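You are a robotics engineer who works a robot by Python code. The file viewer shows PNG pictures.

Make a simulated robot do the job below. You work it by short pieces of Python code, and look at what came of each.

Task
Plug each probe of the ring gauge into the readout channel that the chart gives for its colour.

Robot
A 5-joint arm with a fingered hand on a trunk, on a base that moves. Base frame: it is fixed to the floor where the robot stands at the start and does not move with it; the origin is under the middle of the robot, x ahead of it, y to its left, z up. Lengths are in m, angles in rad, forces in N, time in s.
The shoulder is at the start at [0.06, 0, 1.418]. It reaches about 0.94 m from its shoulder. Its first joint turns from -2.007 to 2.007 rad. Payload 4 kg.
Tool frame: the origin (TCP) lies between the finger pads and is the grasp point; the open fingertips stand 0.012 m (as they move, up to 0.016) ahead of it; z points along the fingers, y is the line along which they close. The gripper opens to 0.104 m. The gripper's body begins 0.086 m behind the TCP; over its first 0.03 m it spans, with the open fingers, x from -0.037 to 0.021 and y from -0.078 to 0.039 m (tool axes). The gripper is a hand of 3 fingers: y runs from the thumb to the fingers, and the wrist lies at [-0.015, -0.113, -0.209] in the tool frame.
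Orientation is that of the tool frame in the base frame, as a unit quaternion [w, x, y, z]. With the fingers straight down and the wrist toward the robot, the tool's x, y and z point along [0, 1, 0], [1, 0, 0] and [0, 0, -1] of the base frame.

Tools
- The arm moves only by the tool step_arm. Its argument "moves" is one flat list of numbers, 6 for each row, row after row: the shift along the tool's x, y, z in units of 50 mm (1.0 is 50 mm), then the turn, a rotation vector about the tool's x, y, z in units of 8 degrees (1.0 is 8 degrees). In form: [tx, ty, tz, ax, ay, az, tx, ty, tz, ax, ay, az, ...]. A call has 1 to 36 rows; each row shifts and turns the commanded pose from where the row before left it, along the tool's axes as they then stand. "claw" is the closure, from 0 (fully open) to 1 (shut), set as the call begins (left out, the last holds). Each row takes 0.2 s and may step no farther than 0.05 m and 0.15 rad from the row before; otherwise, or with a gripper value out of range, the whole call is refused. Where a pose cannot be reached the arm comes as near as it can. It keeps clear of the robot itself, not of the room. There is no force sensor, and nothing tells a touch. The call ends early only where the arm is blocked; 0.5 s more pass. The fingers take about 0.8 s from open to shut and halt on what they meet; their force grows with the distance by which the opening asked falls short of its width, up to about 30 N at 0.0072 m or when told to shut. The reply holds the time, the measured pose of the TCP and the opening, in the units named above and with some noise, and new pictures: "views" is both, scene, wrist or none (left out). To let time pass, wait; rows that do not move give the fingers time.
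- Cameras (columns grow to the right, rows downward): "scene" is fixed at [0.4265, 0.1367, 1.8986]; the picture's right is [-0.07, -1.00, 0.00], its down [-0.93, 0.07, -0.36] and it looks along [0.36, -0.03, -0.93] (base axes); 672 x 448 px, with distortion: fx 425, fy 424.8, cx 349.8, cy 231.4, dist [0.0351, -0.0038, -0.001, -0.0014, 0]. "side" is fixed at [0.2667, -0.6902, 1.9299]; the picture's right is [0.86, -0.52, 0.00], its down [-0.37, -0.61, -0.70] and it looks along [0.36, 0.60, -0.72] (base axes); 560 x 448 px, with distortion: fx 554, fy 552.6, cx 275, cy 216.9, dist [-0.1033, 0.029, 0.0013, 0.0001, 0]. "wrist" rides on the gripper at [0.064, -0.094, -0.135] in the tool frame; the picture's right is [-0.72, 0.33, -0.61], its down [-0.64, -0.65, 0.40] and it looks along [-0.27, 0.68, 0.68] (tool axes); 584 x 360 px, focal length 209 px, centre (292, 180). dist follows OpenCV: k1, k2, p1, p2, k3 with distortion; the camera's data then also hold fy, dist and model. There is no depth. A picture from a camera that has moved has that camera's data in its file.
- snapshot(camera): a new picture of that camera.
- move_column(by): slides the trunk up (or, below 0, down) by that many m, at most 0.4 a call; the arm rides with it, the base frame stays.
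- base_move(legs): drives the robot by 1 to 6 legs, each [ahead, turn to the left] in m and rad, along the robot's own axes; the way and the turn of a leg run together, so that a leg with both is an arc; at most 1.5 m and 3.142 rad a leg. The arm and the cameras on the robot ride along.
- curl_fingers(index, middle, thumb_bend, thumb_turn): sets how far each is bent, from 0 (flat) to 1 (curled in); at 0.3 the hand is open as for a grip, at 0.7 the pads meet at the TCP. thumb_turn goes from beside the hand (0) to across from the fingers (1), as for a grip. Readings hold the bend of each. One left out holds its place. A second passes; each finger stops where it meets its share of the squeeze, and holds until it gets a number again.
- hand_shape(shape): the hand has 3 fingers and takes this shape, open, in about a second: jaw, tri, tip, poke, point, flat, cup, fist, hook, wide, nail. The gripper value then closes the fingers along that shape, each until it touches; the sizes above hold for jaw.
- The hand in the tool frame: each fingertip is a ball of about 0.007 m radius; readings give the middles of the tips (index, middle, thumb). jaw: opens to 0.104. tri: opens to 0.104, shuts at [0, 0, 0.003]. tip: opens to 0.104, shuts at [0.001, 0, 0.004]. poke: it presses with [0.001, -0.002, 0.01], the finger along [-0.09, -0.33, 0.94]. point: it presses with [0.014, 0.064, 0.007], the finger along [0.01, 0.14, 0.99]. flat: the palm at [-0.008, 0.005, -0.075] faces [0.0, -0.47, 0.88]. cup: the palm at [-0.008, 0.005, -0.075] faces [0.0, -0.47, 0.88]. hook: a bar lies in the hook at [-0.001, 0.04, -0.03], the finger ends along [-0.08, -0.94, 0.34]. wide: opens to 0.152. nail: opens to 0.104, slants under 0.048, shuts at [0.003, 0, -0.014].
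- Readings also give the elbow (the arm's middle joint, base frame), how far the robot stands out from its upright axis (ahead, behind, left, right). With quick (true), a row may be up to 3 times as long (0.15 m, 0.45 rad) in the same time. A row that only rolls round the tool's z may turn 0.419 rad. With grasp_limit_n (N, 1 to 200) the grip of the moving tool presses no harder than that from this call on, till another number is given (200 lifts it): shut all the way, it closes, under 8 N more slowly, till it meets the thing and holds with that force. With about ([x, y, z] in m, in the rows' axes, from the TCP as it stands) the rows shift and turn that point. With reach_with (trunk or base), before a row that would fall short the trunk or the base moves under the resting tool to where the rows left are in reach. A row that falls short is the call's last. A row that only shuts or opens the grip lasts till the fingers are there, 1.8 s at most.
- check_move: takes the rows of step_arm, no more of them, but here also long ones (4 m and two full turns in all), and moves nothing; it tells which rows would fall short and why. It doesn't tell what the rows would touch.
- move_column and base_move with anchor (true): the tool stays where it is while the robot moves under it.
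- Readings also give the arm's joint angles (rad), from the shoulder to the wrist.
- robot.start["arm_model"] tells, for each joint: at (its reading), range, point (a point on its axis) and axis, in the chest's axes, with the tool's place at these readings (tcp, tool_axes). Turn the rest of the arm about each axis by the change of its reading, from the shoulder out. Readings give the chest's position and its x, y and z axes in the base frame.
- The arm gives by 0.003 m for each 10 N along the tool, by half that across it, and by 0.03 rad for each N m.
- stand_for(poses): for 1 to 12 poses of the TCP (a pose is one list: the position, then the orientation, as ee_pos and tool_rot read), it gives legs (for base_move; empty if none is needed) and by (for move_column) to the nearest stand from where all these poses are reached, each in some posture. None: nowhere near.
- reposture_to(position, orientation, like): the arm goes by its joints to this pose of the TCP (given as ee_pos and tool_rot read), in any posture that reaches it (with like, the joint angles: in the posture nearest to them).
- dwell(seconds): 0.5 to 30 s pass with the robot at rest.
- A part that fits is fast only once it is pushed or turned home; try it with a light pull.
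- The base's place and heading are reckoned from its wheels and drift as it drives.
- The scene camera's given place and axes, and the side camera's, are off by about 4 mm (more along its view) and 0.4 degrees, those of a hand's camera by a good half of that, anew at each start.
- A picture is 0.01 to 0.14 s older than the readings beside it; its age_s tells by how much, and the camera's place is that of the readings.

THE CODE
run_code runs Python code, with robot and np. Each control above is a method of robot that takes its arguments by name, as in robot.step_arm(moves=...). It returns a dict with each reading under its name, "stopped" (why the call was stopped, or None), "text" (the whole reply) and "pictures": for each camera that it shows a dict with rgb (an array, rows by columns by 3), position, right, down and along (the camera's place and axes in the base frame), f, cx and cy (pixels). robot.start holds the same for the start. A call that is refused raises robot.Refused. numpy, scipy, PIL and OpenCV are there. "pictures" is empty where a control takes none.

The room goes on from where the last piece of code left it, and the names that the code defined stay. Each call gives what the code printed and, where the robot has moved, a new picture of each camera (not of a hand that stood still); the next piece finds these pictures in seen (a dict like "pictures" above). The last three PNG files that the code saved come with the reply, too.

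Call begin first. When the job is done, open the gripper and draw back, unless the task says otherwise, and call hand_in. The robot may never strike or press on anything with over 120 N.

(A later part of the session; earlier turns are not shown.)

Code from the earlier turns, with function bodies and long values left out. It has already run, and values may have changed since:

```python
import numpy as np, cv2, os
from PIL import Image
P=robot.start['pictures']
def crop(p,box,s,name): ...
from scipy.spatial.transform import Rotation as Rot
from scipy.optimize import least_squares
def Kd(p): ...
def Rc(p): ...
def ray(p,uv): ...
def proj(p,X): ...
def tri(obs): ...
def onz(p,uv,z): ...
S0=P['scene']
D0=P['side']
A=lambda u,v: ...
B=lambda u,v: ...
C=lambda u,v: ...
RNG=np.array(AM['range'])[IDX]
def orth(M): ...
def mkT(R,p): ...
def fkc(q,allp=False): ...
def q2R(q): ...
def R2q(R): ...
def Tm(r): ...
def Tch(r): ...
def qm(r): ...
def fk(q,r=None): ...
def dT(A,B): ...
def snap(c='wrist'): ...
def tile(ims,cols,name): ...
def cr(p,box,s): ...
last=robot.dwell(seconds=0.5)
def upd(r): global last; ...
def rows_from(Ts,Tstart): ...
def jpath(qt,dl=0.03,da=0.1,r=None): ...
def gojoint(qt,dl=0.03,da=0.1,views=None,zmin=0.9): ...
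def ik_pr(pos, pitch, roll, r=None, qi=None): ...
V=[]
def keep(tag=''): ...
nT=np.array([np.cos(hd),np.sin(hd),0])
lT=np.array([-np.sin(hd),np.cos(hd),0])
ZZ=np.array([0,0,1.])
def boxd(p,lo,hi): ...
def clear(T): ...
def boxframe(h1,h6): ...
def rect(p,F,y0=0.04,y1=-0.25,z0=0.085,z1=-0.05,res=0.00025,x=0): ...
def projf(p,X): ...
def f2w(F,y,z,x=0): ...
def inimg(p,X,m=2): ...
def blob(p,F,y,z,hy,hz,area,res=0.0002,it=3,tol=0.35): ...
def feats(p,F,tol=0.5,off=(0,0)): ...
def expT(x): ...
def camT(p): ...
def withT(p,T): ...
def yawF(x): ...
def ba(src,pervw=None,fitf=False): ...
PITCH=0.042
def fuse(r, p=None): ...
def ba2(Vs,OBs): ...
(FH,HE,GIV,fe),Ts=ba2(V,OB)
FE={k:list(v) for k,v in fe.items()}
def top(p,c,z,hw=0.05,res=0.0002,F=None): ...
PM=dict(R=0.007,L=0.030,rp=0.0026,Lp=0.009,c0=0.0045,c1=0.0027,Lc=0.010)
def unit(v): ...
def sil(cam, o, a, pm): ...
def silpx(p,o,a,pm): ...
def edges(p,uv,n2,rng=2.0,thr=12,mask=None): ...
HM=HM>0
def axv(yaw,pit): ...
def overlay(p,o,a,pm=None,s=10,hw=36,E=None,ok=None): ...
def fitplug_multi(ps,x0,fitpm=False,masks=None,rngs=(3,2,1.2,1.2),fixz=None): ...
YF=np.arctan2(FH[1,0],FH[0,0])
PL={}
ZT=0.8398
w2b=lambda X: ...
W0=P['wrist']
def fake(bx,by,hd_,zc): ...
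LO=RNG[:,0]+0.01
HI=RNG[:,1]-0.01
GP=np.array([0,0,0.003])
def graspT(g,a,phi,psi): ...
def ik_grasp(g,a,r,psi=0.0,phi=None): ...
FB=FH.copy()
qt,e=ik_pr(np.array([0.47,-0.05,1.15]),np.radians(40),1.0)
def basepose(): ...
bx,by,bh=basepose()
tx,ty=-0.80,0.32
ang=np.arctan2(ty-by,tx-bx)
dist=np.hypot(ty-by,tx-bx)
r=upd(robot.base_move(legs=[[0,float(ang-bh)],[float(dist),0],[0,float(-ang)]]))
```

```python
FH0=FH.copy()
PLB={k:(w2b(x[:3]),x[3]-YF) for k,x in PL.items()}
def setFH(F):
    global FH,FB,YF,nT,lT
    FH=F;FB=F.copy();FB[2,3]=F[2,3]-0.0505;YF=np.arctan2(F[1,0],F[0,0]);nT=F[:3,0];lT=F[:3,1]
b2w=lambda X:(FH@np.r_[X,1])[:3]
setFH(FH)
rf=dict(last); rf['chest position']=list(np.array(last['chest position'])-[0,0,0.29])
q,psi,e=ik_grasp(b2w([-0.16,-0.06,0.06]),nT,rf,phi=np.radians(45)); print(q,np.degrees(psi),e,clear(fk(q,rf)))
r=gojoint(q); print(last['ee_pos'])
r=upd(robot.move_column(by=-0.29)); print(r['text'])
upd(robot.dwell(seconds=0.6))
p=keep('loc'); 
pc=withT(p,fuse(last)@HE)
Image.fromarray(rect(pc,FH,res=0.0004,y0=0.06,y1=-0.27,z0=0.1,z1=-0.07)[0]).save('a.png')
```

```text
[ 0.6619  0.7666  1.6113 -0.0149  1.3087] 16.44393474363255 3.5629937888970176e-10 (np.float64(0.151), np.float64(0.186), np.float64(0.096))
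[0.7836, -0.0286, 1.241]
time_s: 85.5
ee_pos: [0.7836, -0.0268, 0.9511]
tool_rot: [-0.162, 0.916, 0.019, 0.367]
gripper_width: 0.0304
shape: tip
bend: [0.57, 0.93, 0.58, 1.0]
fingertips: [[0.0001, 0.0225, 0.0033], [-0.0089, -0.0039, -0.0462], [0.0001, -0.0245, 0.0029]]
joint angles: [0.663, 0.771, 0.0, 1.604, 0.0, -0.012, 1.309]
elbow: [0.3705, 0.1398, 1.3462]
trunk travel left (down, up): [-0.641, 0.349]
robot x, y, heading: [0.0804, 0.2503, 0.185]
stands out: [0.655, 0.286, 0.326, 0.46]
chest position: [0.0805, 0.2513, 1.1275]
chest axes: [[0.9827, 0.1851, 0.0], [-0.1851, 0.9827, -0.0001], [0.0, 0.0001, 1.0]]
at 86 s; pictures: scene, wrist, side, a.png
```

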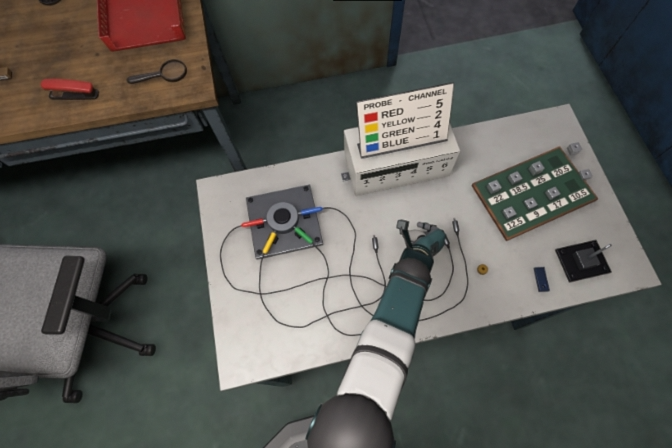

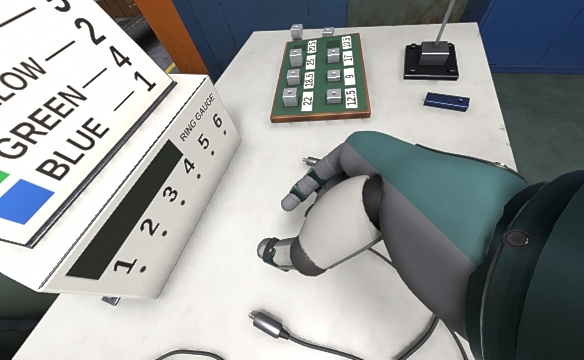

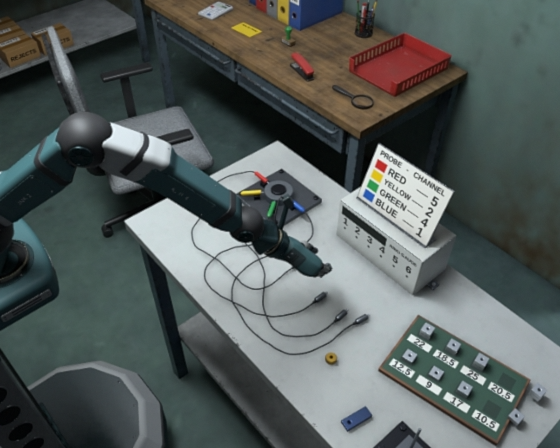

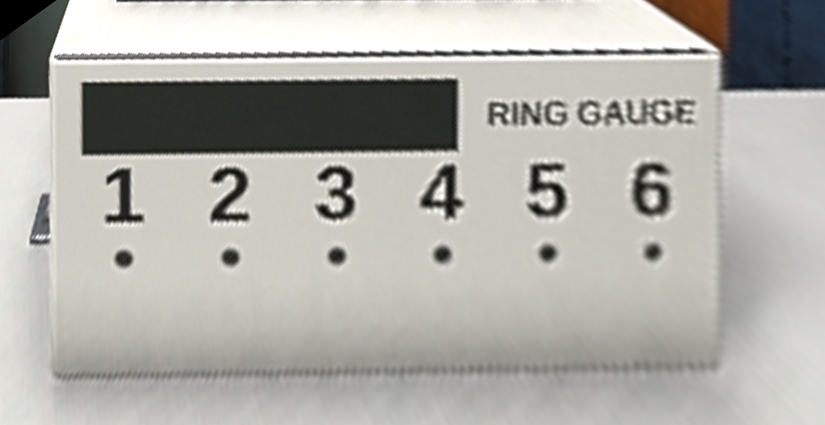

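```python
DISP=np.array([0.016,-0.1325,0.041,0.0695])
def disp_pts(D):
    P_=[];N_=[]
    for y in np.linspace(D[0]-0.005,D[1]+0.005,12):
        P_+=[(0,y,D[2]),(0,y,D[3])];N_+=[(0,0,-1),(0,0,1)]
    for z in np.linspace(D[2]+0.005,D[3]-0.005,4):
        P_+=[(0,D[0],z),(0,D[1],z)];N_+=[(0,1,0),(0,-1,0)]
    return np.array(P_,float),np.array(N_,float)
def disp_obs(p,F,D,rng=1.5,mask=HM):
    P_,N_=disp_pts(D);X=P_@F[:3,:3].T+F[:3,3];N=N_@F[:3,:3].T;uv=projf(p,X)
    tg=np.cross(N,F[:3,0]);t2=projf(p,X+1e-4*tg)-uv;n2=np.c_[t2[:,1],-t2[:,0]];n2/=np.linalg.norm(n2,axis=1)[:,None]+1e-12
    n2*=np.sign(((projf(p,X+1e-4*N)-uv)*n2).sum(1))[:,None]
    E,ok,gm=edges(p,uv,n2,rng,thr=50,mask=mask);return E,n2,ok
obs=[disp_obs(v['pc'],FH0,DISP) for v in V[:13]]
def f(D):
    X=disp_pts(D)[0]@FH0[:3,:3].T+FH0[:3,3]
    return np.concatenate([((projf(v['pc'],X)-E)*n2).sum(1)[ok] for v,(E,n2,ok) in zip(V[:13],obs)])
s=least_squares(f,DISP,x_scale=.001);DISP=s.x;print(DISP,s.fun.std(),len(s.fun))
def tool_est(r,p):
    A_=Tm(r); return A_@expT(0.33*dT(A_,fk(qm(r),r))+0.3*dT(A_,camT(p)@np.linalg.inv(GIV)))
def face_res(pc,F,o,dob):
    ks=list(o);res=[]
    if ks: res.append(((projf(pc,np.array([f2w(F,*FE[k]) for k in ks]))-np.array([o[k][0] for k in ks]))/0.08).ravel())
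    if dob is not None:
        E,n2,ok=dob; X=disp_pts(DISP)[0]@F[:3,:3].T+F[:3,3]; res.append(((projf(pc,X)-E)*n2).sum(1)[ok]/0.2)
    return np.concatenate(res) if res else np.zeros(0)
def coarse(pc,F):
    # shift of the rectified face, by template match
    im=cv2.cvtColor(rect(pc,F,y0=0.06,y1=-0.27,z0=0.11,z1=-0.05,res=0.0005)[0],cv2.COLOR_RGB2GRAY)
    m=cv2.matchTemplate(im,TEMP,cv2.TM_CCOEFF_NORMED);_,mx,_,(u,v)=cv2.minMaxLoc(m)
    return (0.06-u*0.0005)-0.02,(0.11-v*0.0005)-0.072,mx
TEMP=cv2.cvtColor(rect(V[12]['pc'] if 0 else V[4]['pc'],FH0,y0=0.02,y1=-0.23,z0=0.072,z1=-0.012,res=0.0005)[0],cv2.COLOR_RGB2GRAY)
SG=np.array([.0005]*3+[.001]*3)
def relocate(vs,init=True):
    F=FH.copy(); Ts=[tool_est(v['r'],v['p']) for v in vs]
    x=np.r_[F[0,3],F[1,3],YF,np.zeros(6*len(vs))]
    for it in range(3):
        F=yawF([x[0],x[1],FH0[2,3],x[2]]);O=[]
        for j,v in enumerate(vs):
            pc=withT(v['p'],Ts[j]@expT(x[3+6*j:9+6*j])@HE)
            off=coarse(pc,F)[:2] if (it==0 and init) else (0,0)
            O.append((feats(pc,F,tol=0.3,off=off),disp_obs(pc,F,DISP) if it>0 else None))
        def f(x):
            F=yawF([x[0],x[1],FH0[2,3],x[2]])
            return np.concatenate([face_res(withT(v['p'],Ts[j]@expT(x[3+6*j:9+6*j])@HE),F,*O[j]) for j,v in enumerate(vs)]+[(x[3:].reshape(-1,6)/SG).ravel()])
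        s=least_squares(f,x,x_scale=.001,loss='soft_l1' if it else 'linear');x=s.x
    print('relocate: n',[len(o[0]) for o in O],'rms',np.sqrt(np.mean(s.fun**2)).round(2),'shift',x[:3]-[FH[0,3],FH[1,3],YF])
    setFH(yawF([x[0],x[1],FH0[2,3],x[2]]))
relocate(V[-1:]); print(basepose())
bx,by,bh=basepose()
r=upd(robot.base_move(legs=[[float(-0.722-bx),0]])); print(r['text']); upd(robot.dwell(seconds=0.6)); keep('loc'); relocate(V[-1:]); print(basepose())
```

```text
[ 0.0162 -0.1323  0.041   0.0696] 0.13962022401974247 327
relocate: n [12] rms 0.54 shift [-0.005   0.0096  0.0101]
(np.float64(-0.8037581843289074), np.float64(0.32266395810237436), np.float64(0.016799899841474286))
time_s: 87.5
ee_pos: [0.8647, -0.0117, 0.9506]
tool_rot: [-0.162, 0.916, 0.018, 0.367]
gripper_width: 0.0304
shape: tip
bend: [0.57, 0.93, 0.58, 1.0]
fingertips: [[0.0001, 0.0225, 0.0033], [-0.0089, -0.0039, -0.0462], [0.0001, -0.0245, 0.0029]]
joint angles: [0.661, 0.773, 0.0, 1.604, 0.0, -0.014, 1.309]
elbow: [0.4562, 0.1553, 1.3451]
trunk travel left (down, up): [-0.64, 0.35]
robot x, y, heading: [0.16, 0.2663, 0.185]
stands out: [0.656, 0.286, 0.326, 0.46]
chest position: [0.1618, 0.2665, 1.1272]
chest axes: [[0.983, 0.1836, -0.0008], [-0.1836, 0.983, 0.0], [0.0008, 0.0001, 1.0]]
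relocate: n [11] rms 0.63 shift [0.0003 0.0004 0.001 ]
(np.float64(-0.7221724516472866), np.float64(0.3234855765278603), np.float64(0.014275768815836837))
at 88 s; pictures: scene, wrist, side
```

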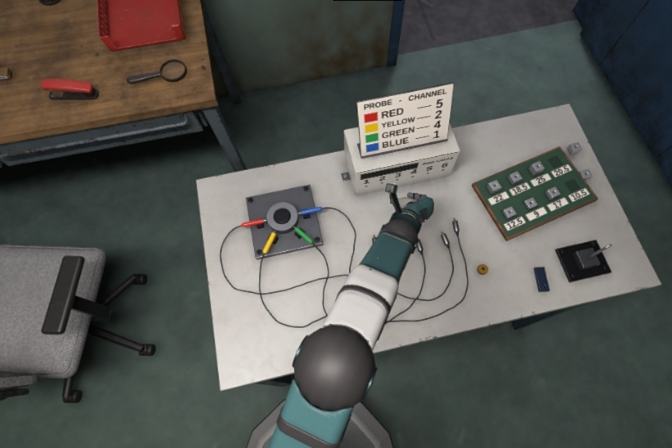

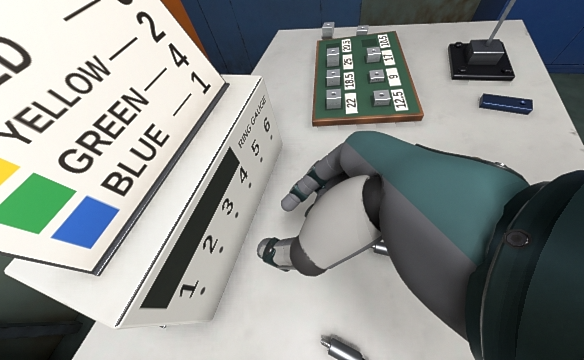

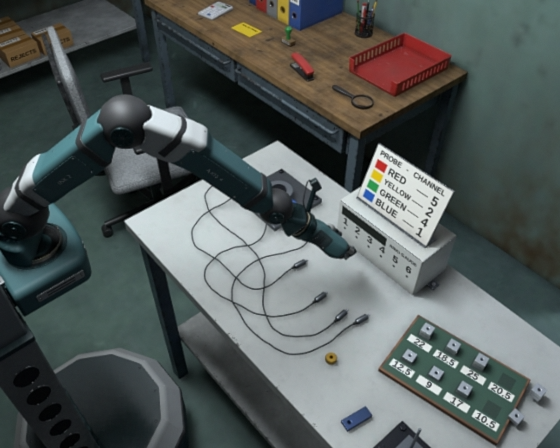

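```python
EXTRA=np.zeros_like(HM)
def where(tag='',mask=None,verbose=False,skip=()):
    p=keep(tag); T0_=tool_est(last,p); x=np.zeros(6); mask=HM if mask is None else mask
    for it in range(2):
        pc=withT(p,T0_@expT(x)@HE); o=feats(pc,FH,tol=0.25)
        o={k:v for k,v in o.items() if k not in skip and not mask[int(v[0][1]),int(v[0][0])]}
        dob=disp_obs(pc,FH,DISP,rng=2.0 if it==0 else 1.2,mask=mask)
        f=lambda x:np.r_[face_res(withT(p,T0_@expT(x)@HE),FH,o,dob),x/SG]
        s=least_squares(f,x,x_scale=.001,loss='soft_l1');x=s.x
    T=T0_@expT(x); V[-1]['T']=T; V[-1]['pc']=withT(p,T@HE); V[-1]['FH']=FH.copy()
    if verbose: print('where n',len(o),dob[2].sum(),'rms',np.sqrt(np.mean(s.fun**2)).round(2),'corr',x)
    global TC; TC=T
    return T,V[-1]['pc']
def q_of(T,r=None):
    r=r or last
    s=least_squares(lambda q:dT(T,fk(q,r))*np.r_[1,1,1,.3,.3,.3],qm(r)); return s.x
def ik_pa(g,a,gt,at,qi,r=None,dq=None):
    def f(q):
        T=fk(q,r); 
        if dq is not None: T=T@dq
        return np.r_[T[:3,:3]@gt+T[:3,3]-g,0.2*(T[:3,:3]@at-a)]
    s=least_squares(f,np.clip(qi,LO+1e-4,HI-1e-4),bounds=(LO,HI)); return s.x,np.abs(s.fun).max()
def move_pa(wps,gt,at,dl=0.02,da=0.08,T=None,minclear=None,dry=False,**kw):
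    # wps: list of (point, direction); gt, at: tool-fixed point and direction
    global TC
    T=TC if T is None else T
    q=q_of(T); dq=np.linalg.inv(fk(q))@T
    g0=T[:3,:3]@gt+T[:3,3]; a0=T[:3,:3]@at; Ts=[fk(q)]
    for g,a in wps:
        qe,e=ik_pa(g,a,gt,at,q,dq=dq); d=dT(fk(q),fk(qe))
        n=int(max(1,np.ceil(np.linalg.norm(g-g0)/dl),np.ceil(np.linalg.norm(d[3:])/da)))
        for k in range(1,n+1):
            q,e=ik_pa(g0+(g-g0)*k/n,unit(a0+(a-a0)*k/n),gt,at,q,dq=dq); assert e<3e-4,('unreachable',e,q); Ts.append(fk(q))
        g0,a0=g,a
    c=np.array([clear(t) for t in Ts]).min(0)
    if dry: print('rows',len(Ts)-1,'clear',c,'q',q); return Ts
    if minclear is not None: assert (c>=np.array(minclear)).all(),c
    for i in range(0,len(Ts)-1,36):
        r=upd(robot.step_arm(moves=rows_from(Ts[i+1:i+37],Ts[i]),**kw))
        if r['stopped']: print(r['text']); break
    TC=Ts[-1]@dq
    return r
def plugw(k):
    o,yw=PLB[k]; return b2w(o),axv(yw+YF,0)
def psi_of(T,at):
    a=T[:3,:3]@at; return np.degrees(np.arcsin(-T[2,1]))
T,pc=where(verbose=True)
o,a=plugw('G'); GRIP=0.018; g=o-GRIP*a
q,phi,e=ik_grasp(g,a,last); print(q,np.degrees(phi),e)
AT=np.array([np.cos(phi),0,np.sin(phi)])
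r=move_pa([(g+[0,0,0.08],a),(g+[0,0,0.03],a)],GP,AT,minclear=(0.03,0.03,0.015)); Tw=TC.copy()
upd(robot.dwell(seconds=0.6))
T,pc=where('hover',verbose=True); print('miss',dT(Tw,T),psi_of(T,AT),last['fingertips'])
Image.fromarray(cr(pc,(180,120,400,320),5)).save('a.png')
```

```text
where n 11 32 rms 0.62 corr [ 0.0004 -0.0001 -0.0004  0.0007  0.0002  0.0006]
[ 0.7971  0.9291  1.8982 -0.7028  1.0861] 48.812411853294904 3.64321759846408e-13
where n 9 18 rms 0.67 corr [ 0.0005 -0.0007  0.0005  0.0019 -0.      0.001 ]
miss [-0.      0.001   0.0002  0.0004  0.0003  0.0013] 0.011838537456104328 [[0.0001, 0.0225, 0.0033], [-0.0089, -0.0039, -0.0462], [0.0001, -0.0245, 0.0029]]
at 91 s; pictures: scene, wrist, side, a.png
```

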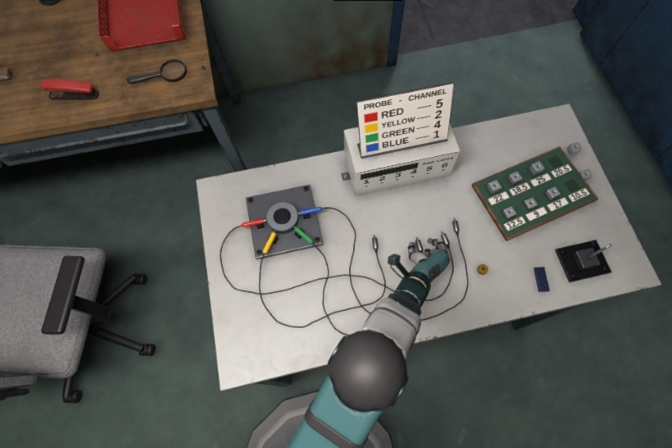

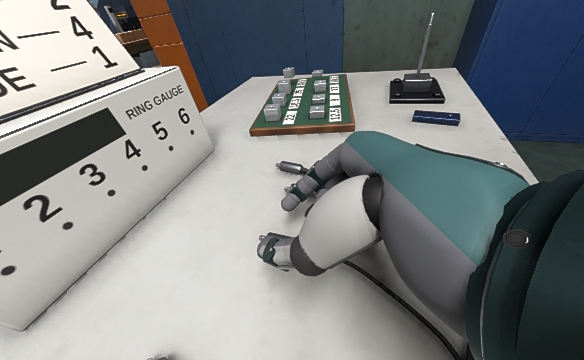

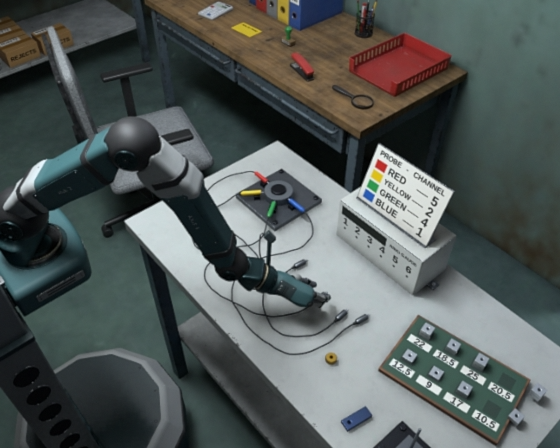

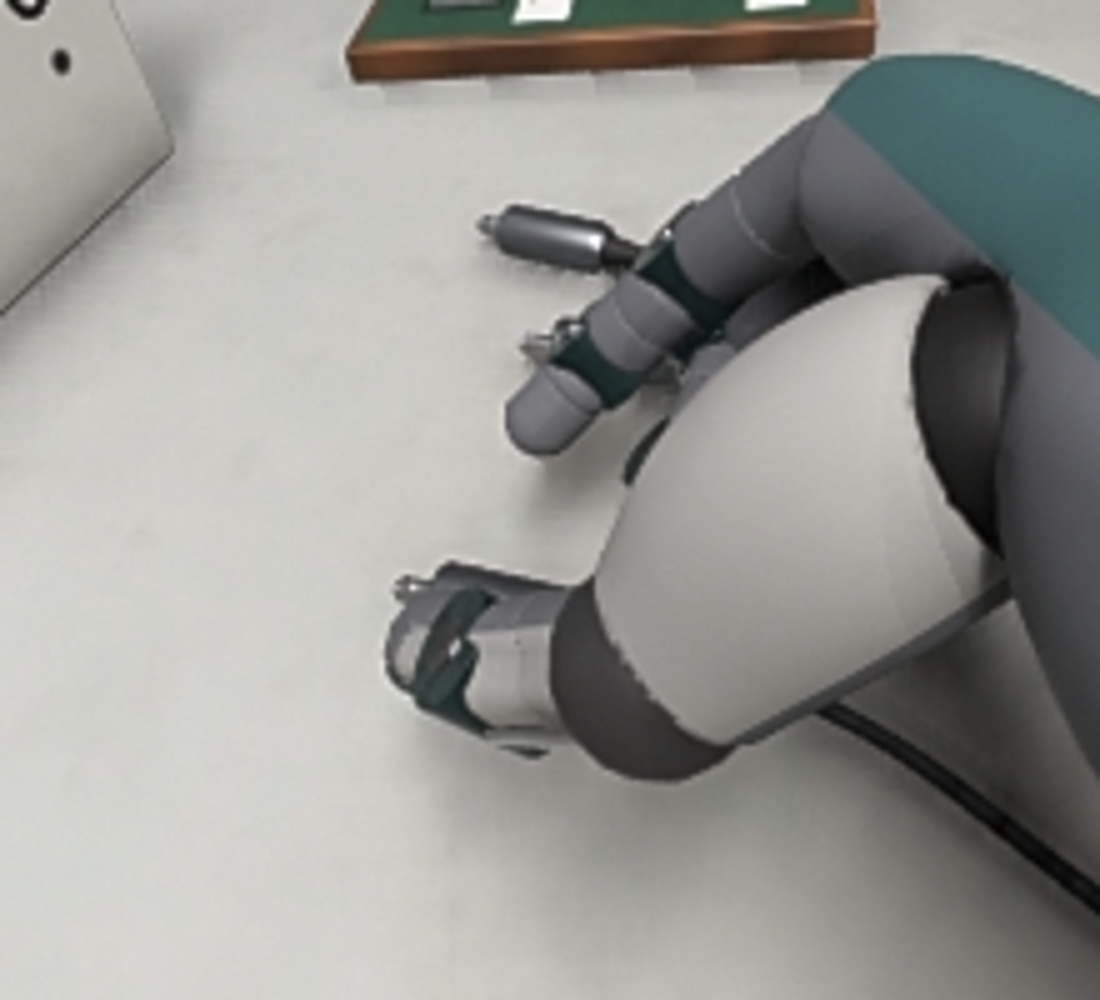

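```python
def show(pc,T,pl=None,box=(225,175,335,285),s=9,tips=True,ok=None):
    im=cr(pc,box,s).copy(); px=lambda u:tuple(np.round((u-box[:2]+.5)*s-.5).astype(int))
    if tips:
        for k in(0,2):
            c=T[:3,:3]@np.array(last['fingertips'][k])+T[:3,3]; w=unit(pc['position']-c);f_=unit(np.cross(w,ZZ));g_=np.cross(w,f_)
            for u in projf(pc,np.array([c+0.007*(np.cos(t)*f_+np.sin(t)*g_) for t in np.linspace(0,6.283,24)])): cv2.circle(im,px(u),2,(0,255,0),-1)
    if pl is not None:
        for k,u in enumerate(silpx(pc,pl[0],pl[1],PM)[0]): cv2.circle(im,px(u),2,(255,0,0) if ok is None or ok[k] else (0,0,255),-1)
    return im
def tipsb(T): return np.array([w2b(T[:3,:3]@np.array(last['fingertips'][k])+T[:3,3]) for k in (0,2)])
ims=[]
for h in (0.008,0.002):
    r=move_pa([(g+[0,0,h],a)],GP,AT,dl=0.008); Tw=TC.copy(); upd(robot.dwell(seconds=0.5))
    T,pc=where('down',verbose=True); print('miss',dT(Tw,T),psi_of(T,AT),last['fingertips']); print(tipsb(T)-w2b(g)); ims.append(show(pc,T,(o,a)))
tile(ims,2,'a.png')
```

```text
where n 9 16 rms 0.81 corr [ 0.0002 -0.001   0.0002  0.0013 -0.0002  0.0015]
miss [ 0.0007 -0.0003  0.0003 -0.0002  0.0011 -0.0008] 0.03953919152784715 [[0.0001, 0.0225, 0.0033], [-0.0089, -0.0039, -0.0462], [0.0001, -0.0245, 0.0029]]
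[[ 0.0011 -0.0222  0.0082]
 [ 0.0006  0.0248  0.0085]]
where n 9 16 rms 0.78 corr [-0.0003 -0.0008  0.0005  0.0017 -0.0003  0.0007]
miss [ 0.0015 -0.0004 -0.0003  0.0007  0.0012  0.0002] 0.04210915527424046 [[0.0001, 0.0225, 0.0033], [-0.0089, -0.0039, -0.0462], [0.0013, -0.0233, 0.002]]
[[ 0.0011 -0.0221  0.0031]
 [ 0.0008  0.0237  0.0049]]
at 93 s; pictures: scene, wrist, side, a.png
```

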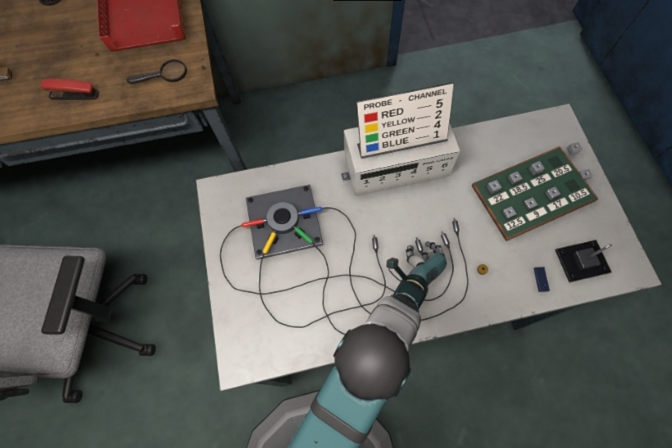

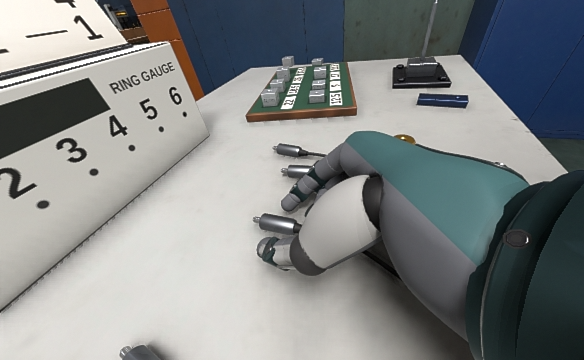

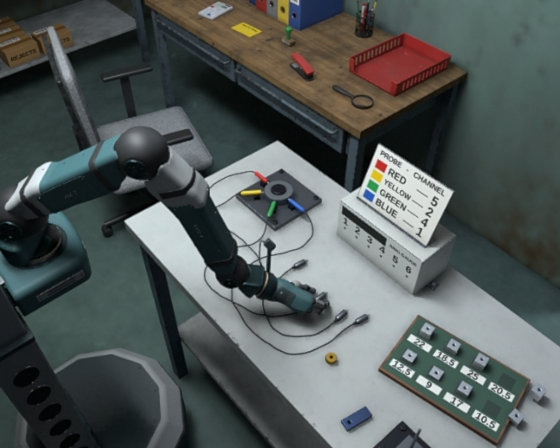

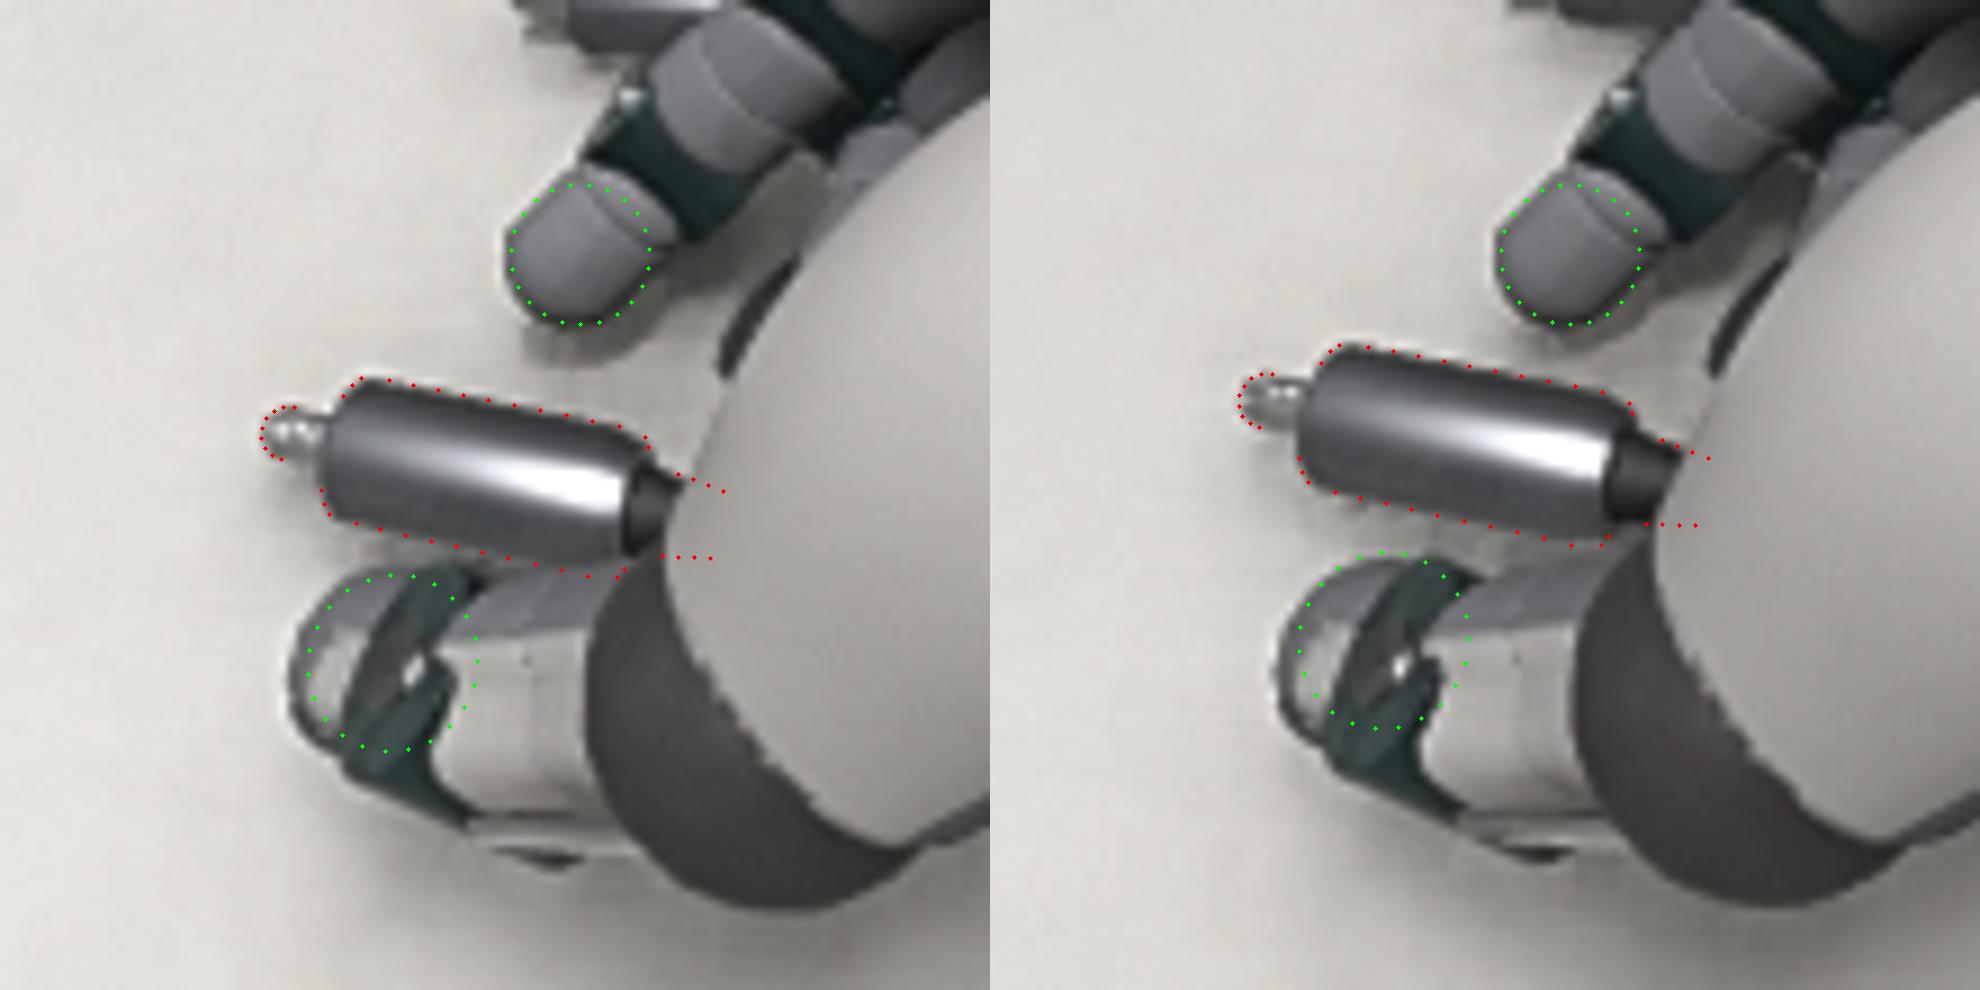

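```python
ims=[]
r=upd(robot.step_arm(moves=[0]*12,claw=0.8)); print(r['gripper_width'],r['fingertips'])
T,pc=where('close'); ims.append(show(pc,T,(o,a))); print(tipsb(T)-w2b(g))
r=upd(robot.step_arm(moves=[0]*6,claw=1.0,grasp_limit_n=15)); upd(robot.dwell(seconds=0.6)); print(last['text'])
T,pc=where('close'); ims.append(show(pc,T,(o,a))); print(tipsb(T)-w2b(g))
tile(ims,2,'a.png')
```

```text
0.0198 [[0.0011, 0.0113, 0.0009], [-0.0094, -0.0028, -0.0558], [0.0026, -0.0122, 0.0016]]
[[-0.0004 -0.0113  0.0072]
 [ 0.001   0.0122  0.0079]]
time_s: 96.0
ee_pos: [0.7647, -0.0583, 0.8505]
tool_rot: [-0.035, 0.907, 0.08, 0.412]
gripper_width: 0.0161
shape: tip
bend: [0.67, 1.0, 0.64, 1.0]
fingertips: [[0.0009, 0.0121, 0.003], [-0.0088, -0.0021, -0.0587], [0.0002, -0.0125, 0.002]]
joint angles: [0.798, 0.925, 0.0, 1.895, 0.0, -0.698, 1.086]
elbow: [0.4592, 0.1076, 1.3021]
trunk travel left (down, up): [-0.64, 0.35]
robot x, y, heading: [0.1599, 0.2663, 0.185]
stands out: [0.549, 0.286, 0.326, 0.473]
chest position: [0.161, 0.2654, 1.1274]
chest axes: [[0.983, 0.1836, 0.0], [-0.1836, 0.983, 0.0], [0.0, 0.0, 1.0]]
[[ 0.0014 -0.0121  0.0034]
 [ 0.0001  0.0125  0.0036]]
at 96 s; pictures: scene, wrist, side, a.png
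```

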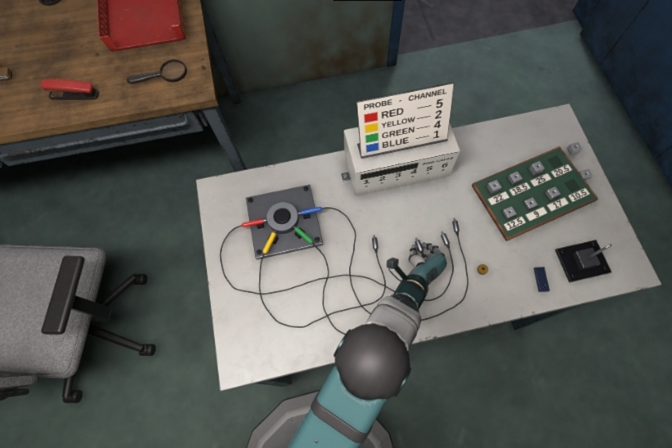

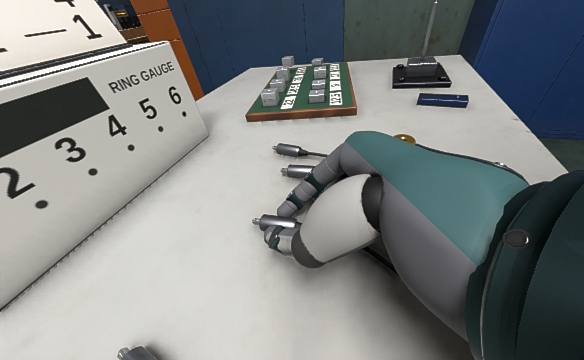

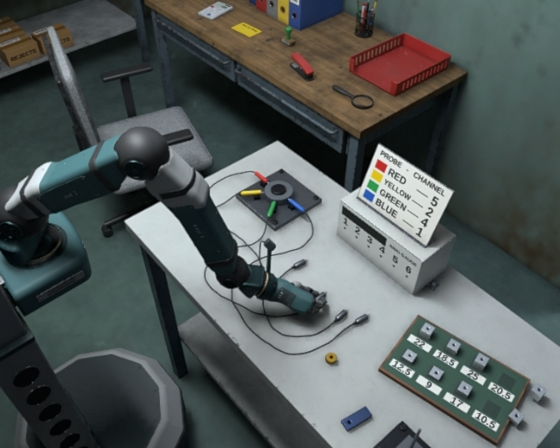

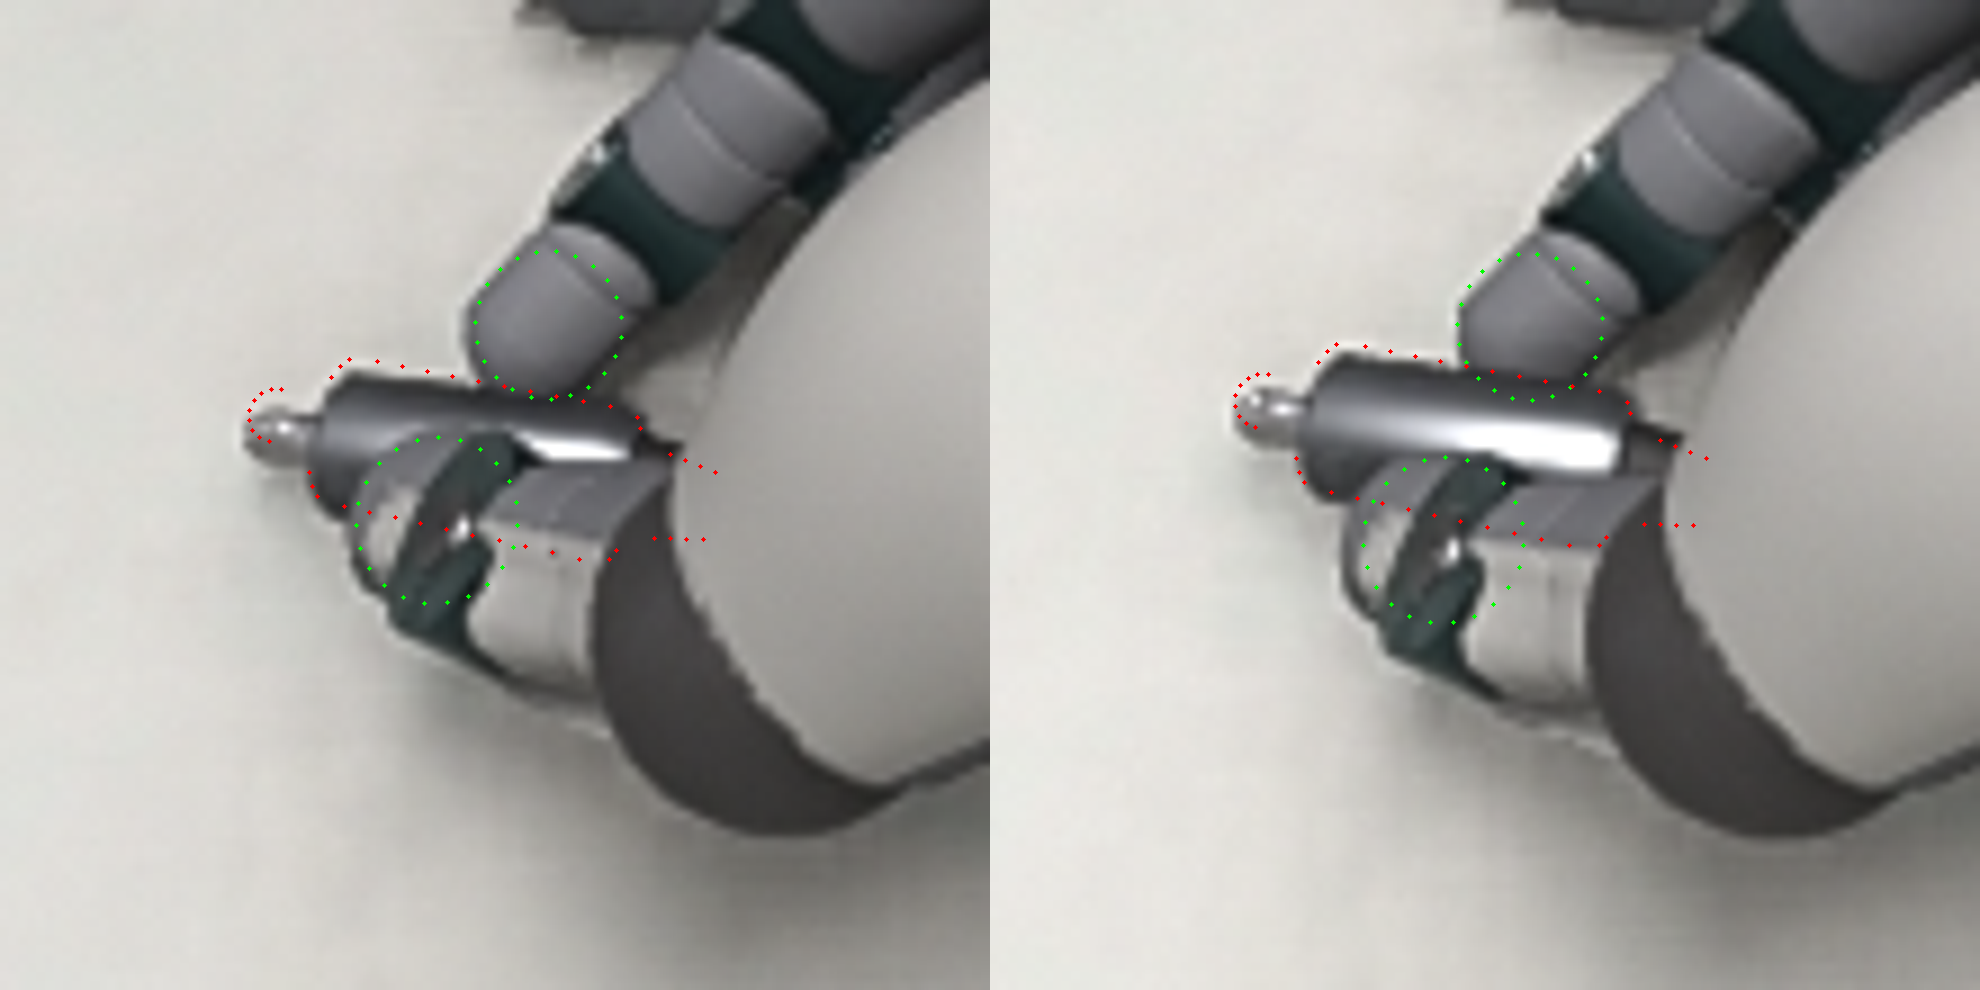

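```python
g1=T[:3,:3]@GP+T[:3,3]; a1=T[:3,:3]@AT
ims=[]
pin=(np.linalg.inv(T)@np.r_[o,1])[:3]; ain=T[:3,:3].T@a
for h in(0.008,0.025):
    r=move_pa([(g1+[0,0,h],a1)],GP,AT,dl=0.006); upd(robot.dwell(seconds=0.5))
    T,pc=where('lift'); print(last['gripper_width'],last['bend'],last['fingertips']); ims.append(show(pc,T,(T[:3,:3]@pin+T[:3,3],T[:3,:3]@ain)))
tile(ims,2,'a.png')
```

```text
0.0161 [0.67, 1.0, 0.64, 1.0] [[0.0009, 0.0121, 0.003], [-0.0088, -0.0021, -0.0587], [0.0007, -0.0125, 0.0021]]
0.0161 [0.67, 1.0, 0.64, 1.0] [[0.0009, 0.0121, 0.003], [-0.0088, -0.0021, -0.0587], [0.0007, -0.0125, 0.0021]]
at 99 s; pictures: scene, wrist, side, a.png
```

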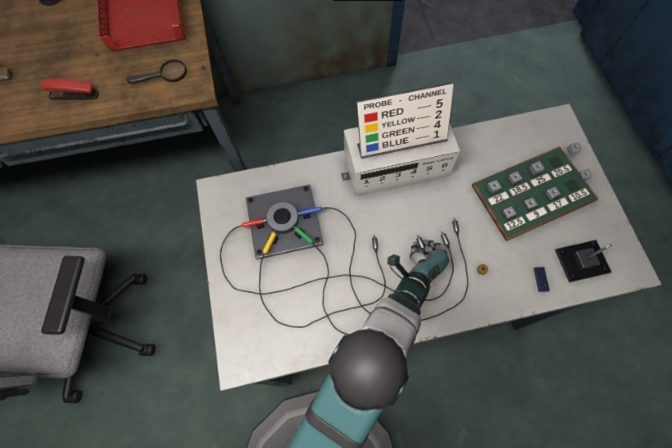

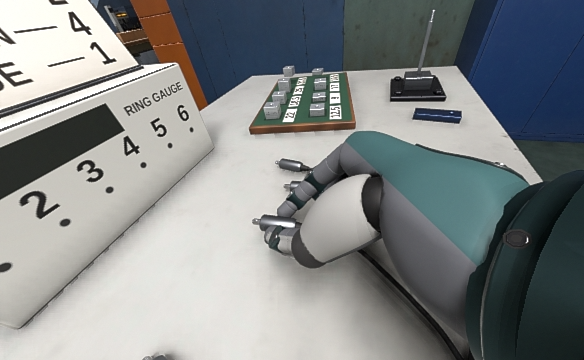

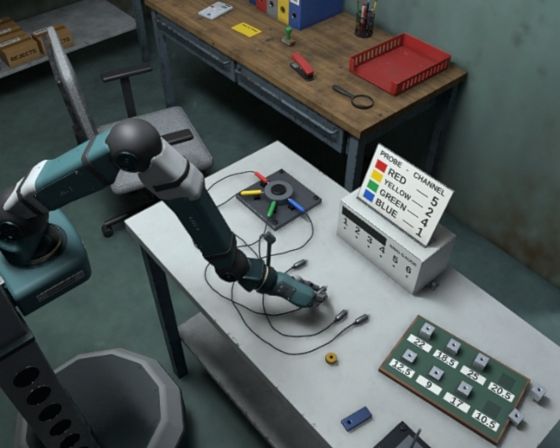

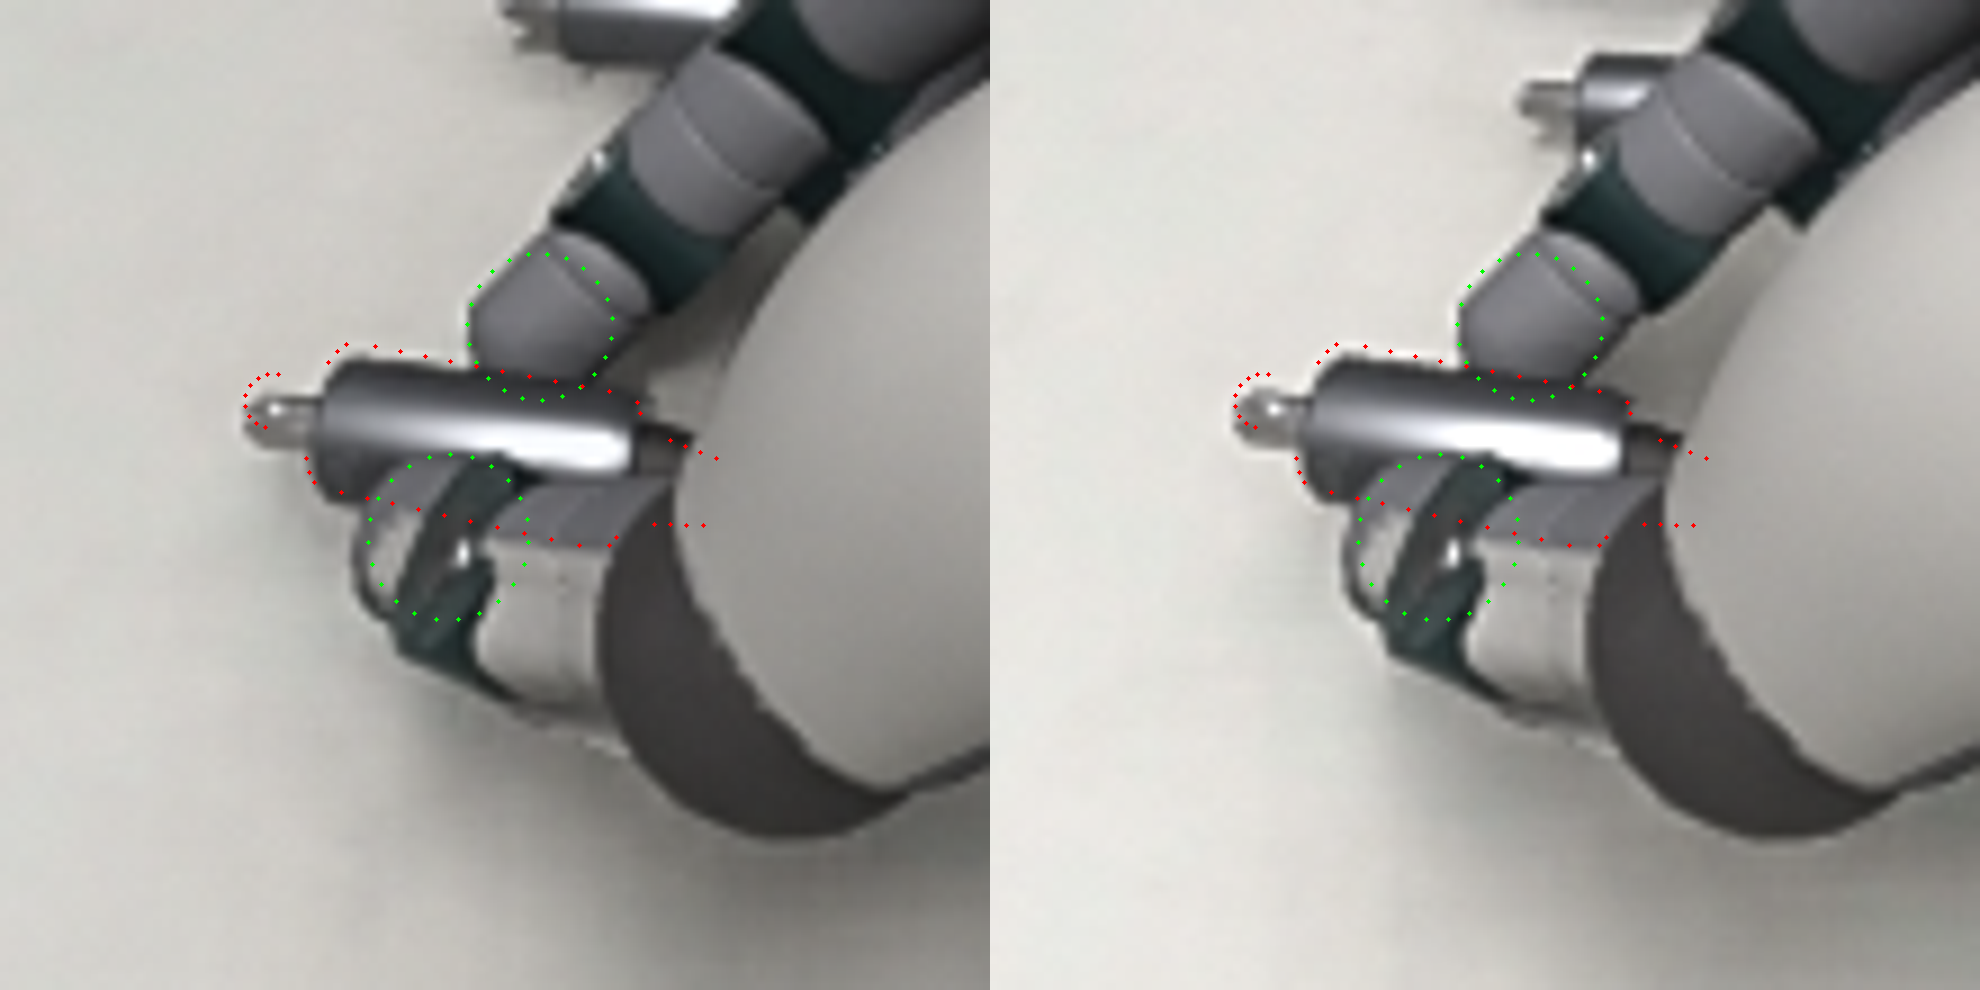

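```python
def mkmask(polys):
    m=HM.astype(np.uint8).copy(); m[150:290,240:305]=0
    for pl in polys: cv2.fillPoly(m,[np.round((np.array(pl)/9+[225,175]-.5)*16).astype(np.int32)],1,shift=4)
    return m>0
HMC=mkmask([[(355,510),(415,452),(500,445),(525,470),(640,470),(675,460),(690,420),(720,340),(990,60),(990,990),(600,900),(340,640),(335,540)],[(455,300),(540,215),(720,0),(900,0),(720,300),(650,395),(470,385)]])
def a_t(phi,yaw): # plug direction in the tool frame; yaw>0 toward +y (the fingers' side)
    return np.array([np.cos(phi)*np.cos(yaw),np.sin(yaw),np.sin(phi)*np.cos(yaw)])
def fit_inhand(v,x0,sg,mask=None,table=False,rngs=(2.5,1.5,1.0)):
    mask=HMC if mask is None else mask
    pt=withT(v['p'],HE); x=np.array(x0,float); T=v['T']
    for rng in rngs:
        uv,n2,lab=silpx(pt,x[:3],a_t(*x[3:]),PM);E,ok,gm=edges(pt,uv,n2,rng,mask=mask,thr=20)
        def f(x):
            res=[((silpx(pt,x[:3],a_t(*x[3:]),PM)[0]-E)*n2).sum(1)[ok]/0.2,(x-x0)/sg]
            if table: res.append([((T@np.r_[x[:3],1])[2]-(FH[2,3]-0.0435))/0.0002,((T[:3,:3]@a_t(*x[3:]))[2]+0.005)/0.01])
            return np.concatenate(res)
        s=least_squares(f,x,x_scale=[.001]*3+[.03]*2,loss='soft_l1');x=s.x
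    sd=np.sqrt(np.diag(np.linalg.inv(s.jac.T@s.jac)))
    print('inhand o',(x[:3]*1000).round(1),'phi,yaw',np.degrees(x[3:]).round(1),'tip',((x[:3]+a_t(*x[3:])*PM['Lp'])*1000).round(1),'n',ok.sum(),'rms',np.sqrt(np.mean(s.fun[:ok.sum()]**2)).round(2),'sd',(sd[:3]*1000).round(1),np.degrees(sd[3:]).round(1))
    return x,ok
def showin(v,x,ok=None,**k):
    T=v['T']; return show(v['pc'],T,(T[:3,:3]@x[:3]+T[:3,3],T[:3,:3]@a_t(*x[3:])),ok=ok,**k)
x0=np.r_[pin,np.arctan2(ain[2],ain[0]),np.arcsin(ain[1])]; print(x0)
WIDE=np.array([.003]*3+[.15]*2)
xt,ok=fit_inhand(V[-3],x0,WIDE,table=True); ims=[showin(V[-3],xt,ok)]
xf,ok=fit_inhand(V[-3],x0,WIDE)
xf,ok=fit_inhand(V[-1],xt,WIDE)
XH,ok=fit_inhand(V[-1],xt,np.array([.0005]*3+[.03,.02])); ims.append(showin(V[-1],XH,ok))
tile(ims,2,'a.png')
```

```text
[ 0.0093 -0.      0.0178  0.8526  0.    ]
inhand o [ 8.9 -1.3 16.9] phi,yaw [48.7 -4.2] tip [15.6 -2.1 24.6] n 22 rms 0.8 sd [0.1 0.2 0.2] [0.6 0.5]
inhand o [ 9.3 -2.  15.8] phi,yaw [47.8 -4.5] tip [16.1 -2.8 23.4] n 22 rms 0.65 sd [0.2 0.4 0.7] [0.9 0.7]
inhand o [ 8.1 -0.1 19.3] phi,yaw [47.3 -5.4] tip [15.  -1.1 26.8] n 23 rms 0.67 sd [0.2 0.4 0.7] [0.9 0.7]
inhand o [ 8.7 -1.2 17.5] phi,yaw [48.3 -4.6] tip [15.5 -2.  25.1] n 23 rms 0.92 sd [0.2 0.3 0.5] [0.7 0.5]
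at 99 s; pictures: a.png
```

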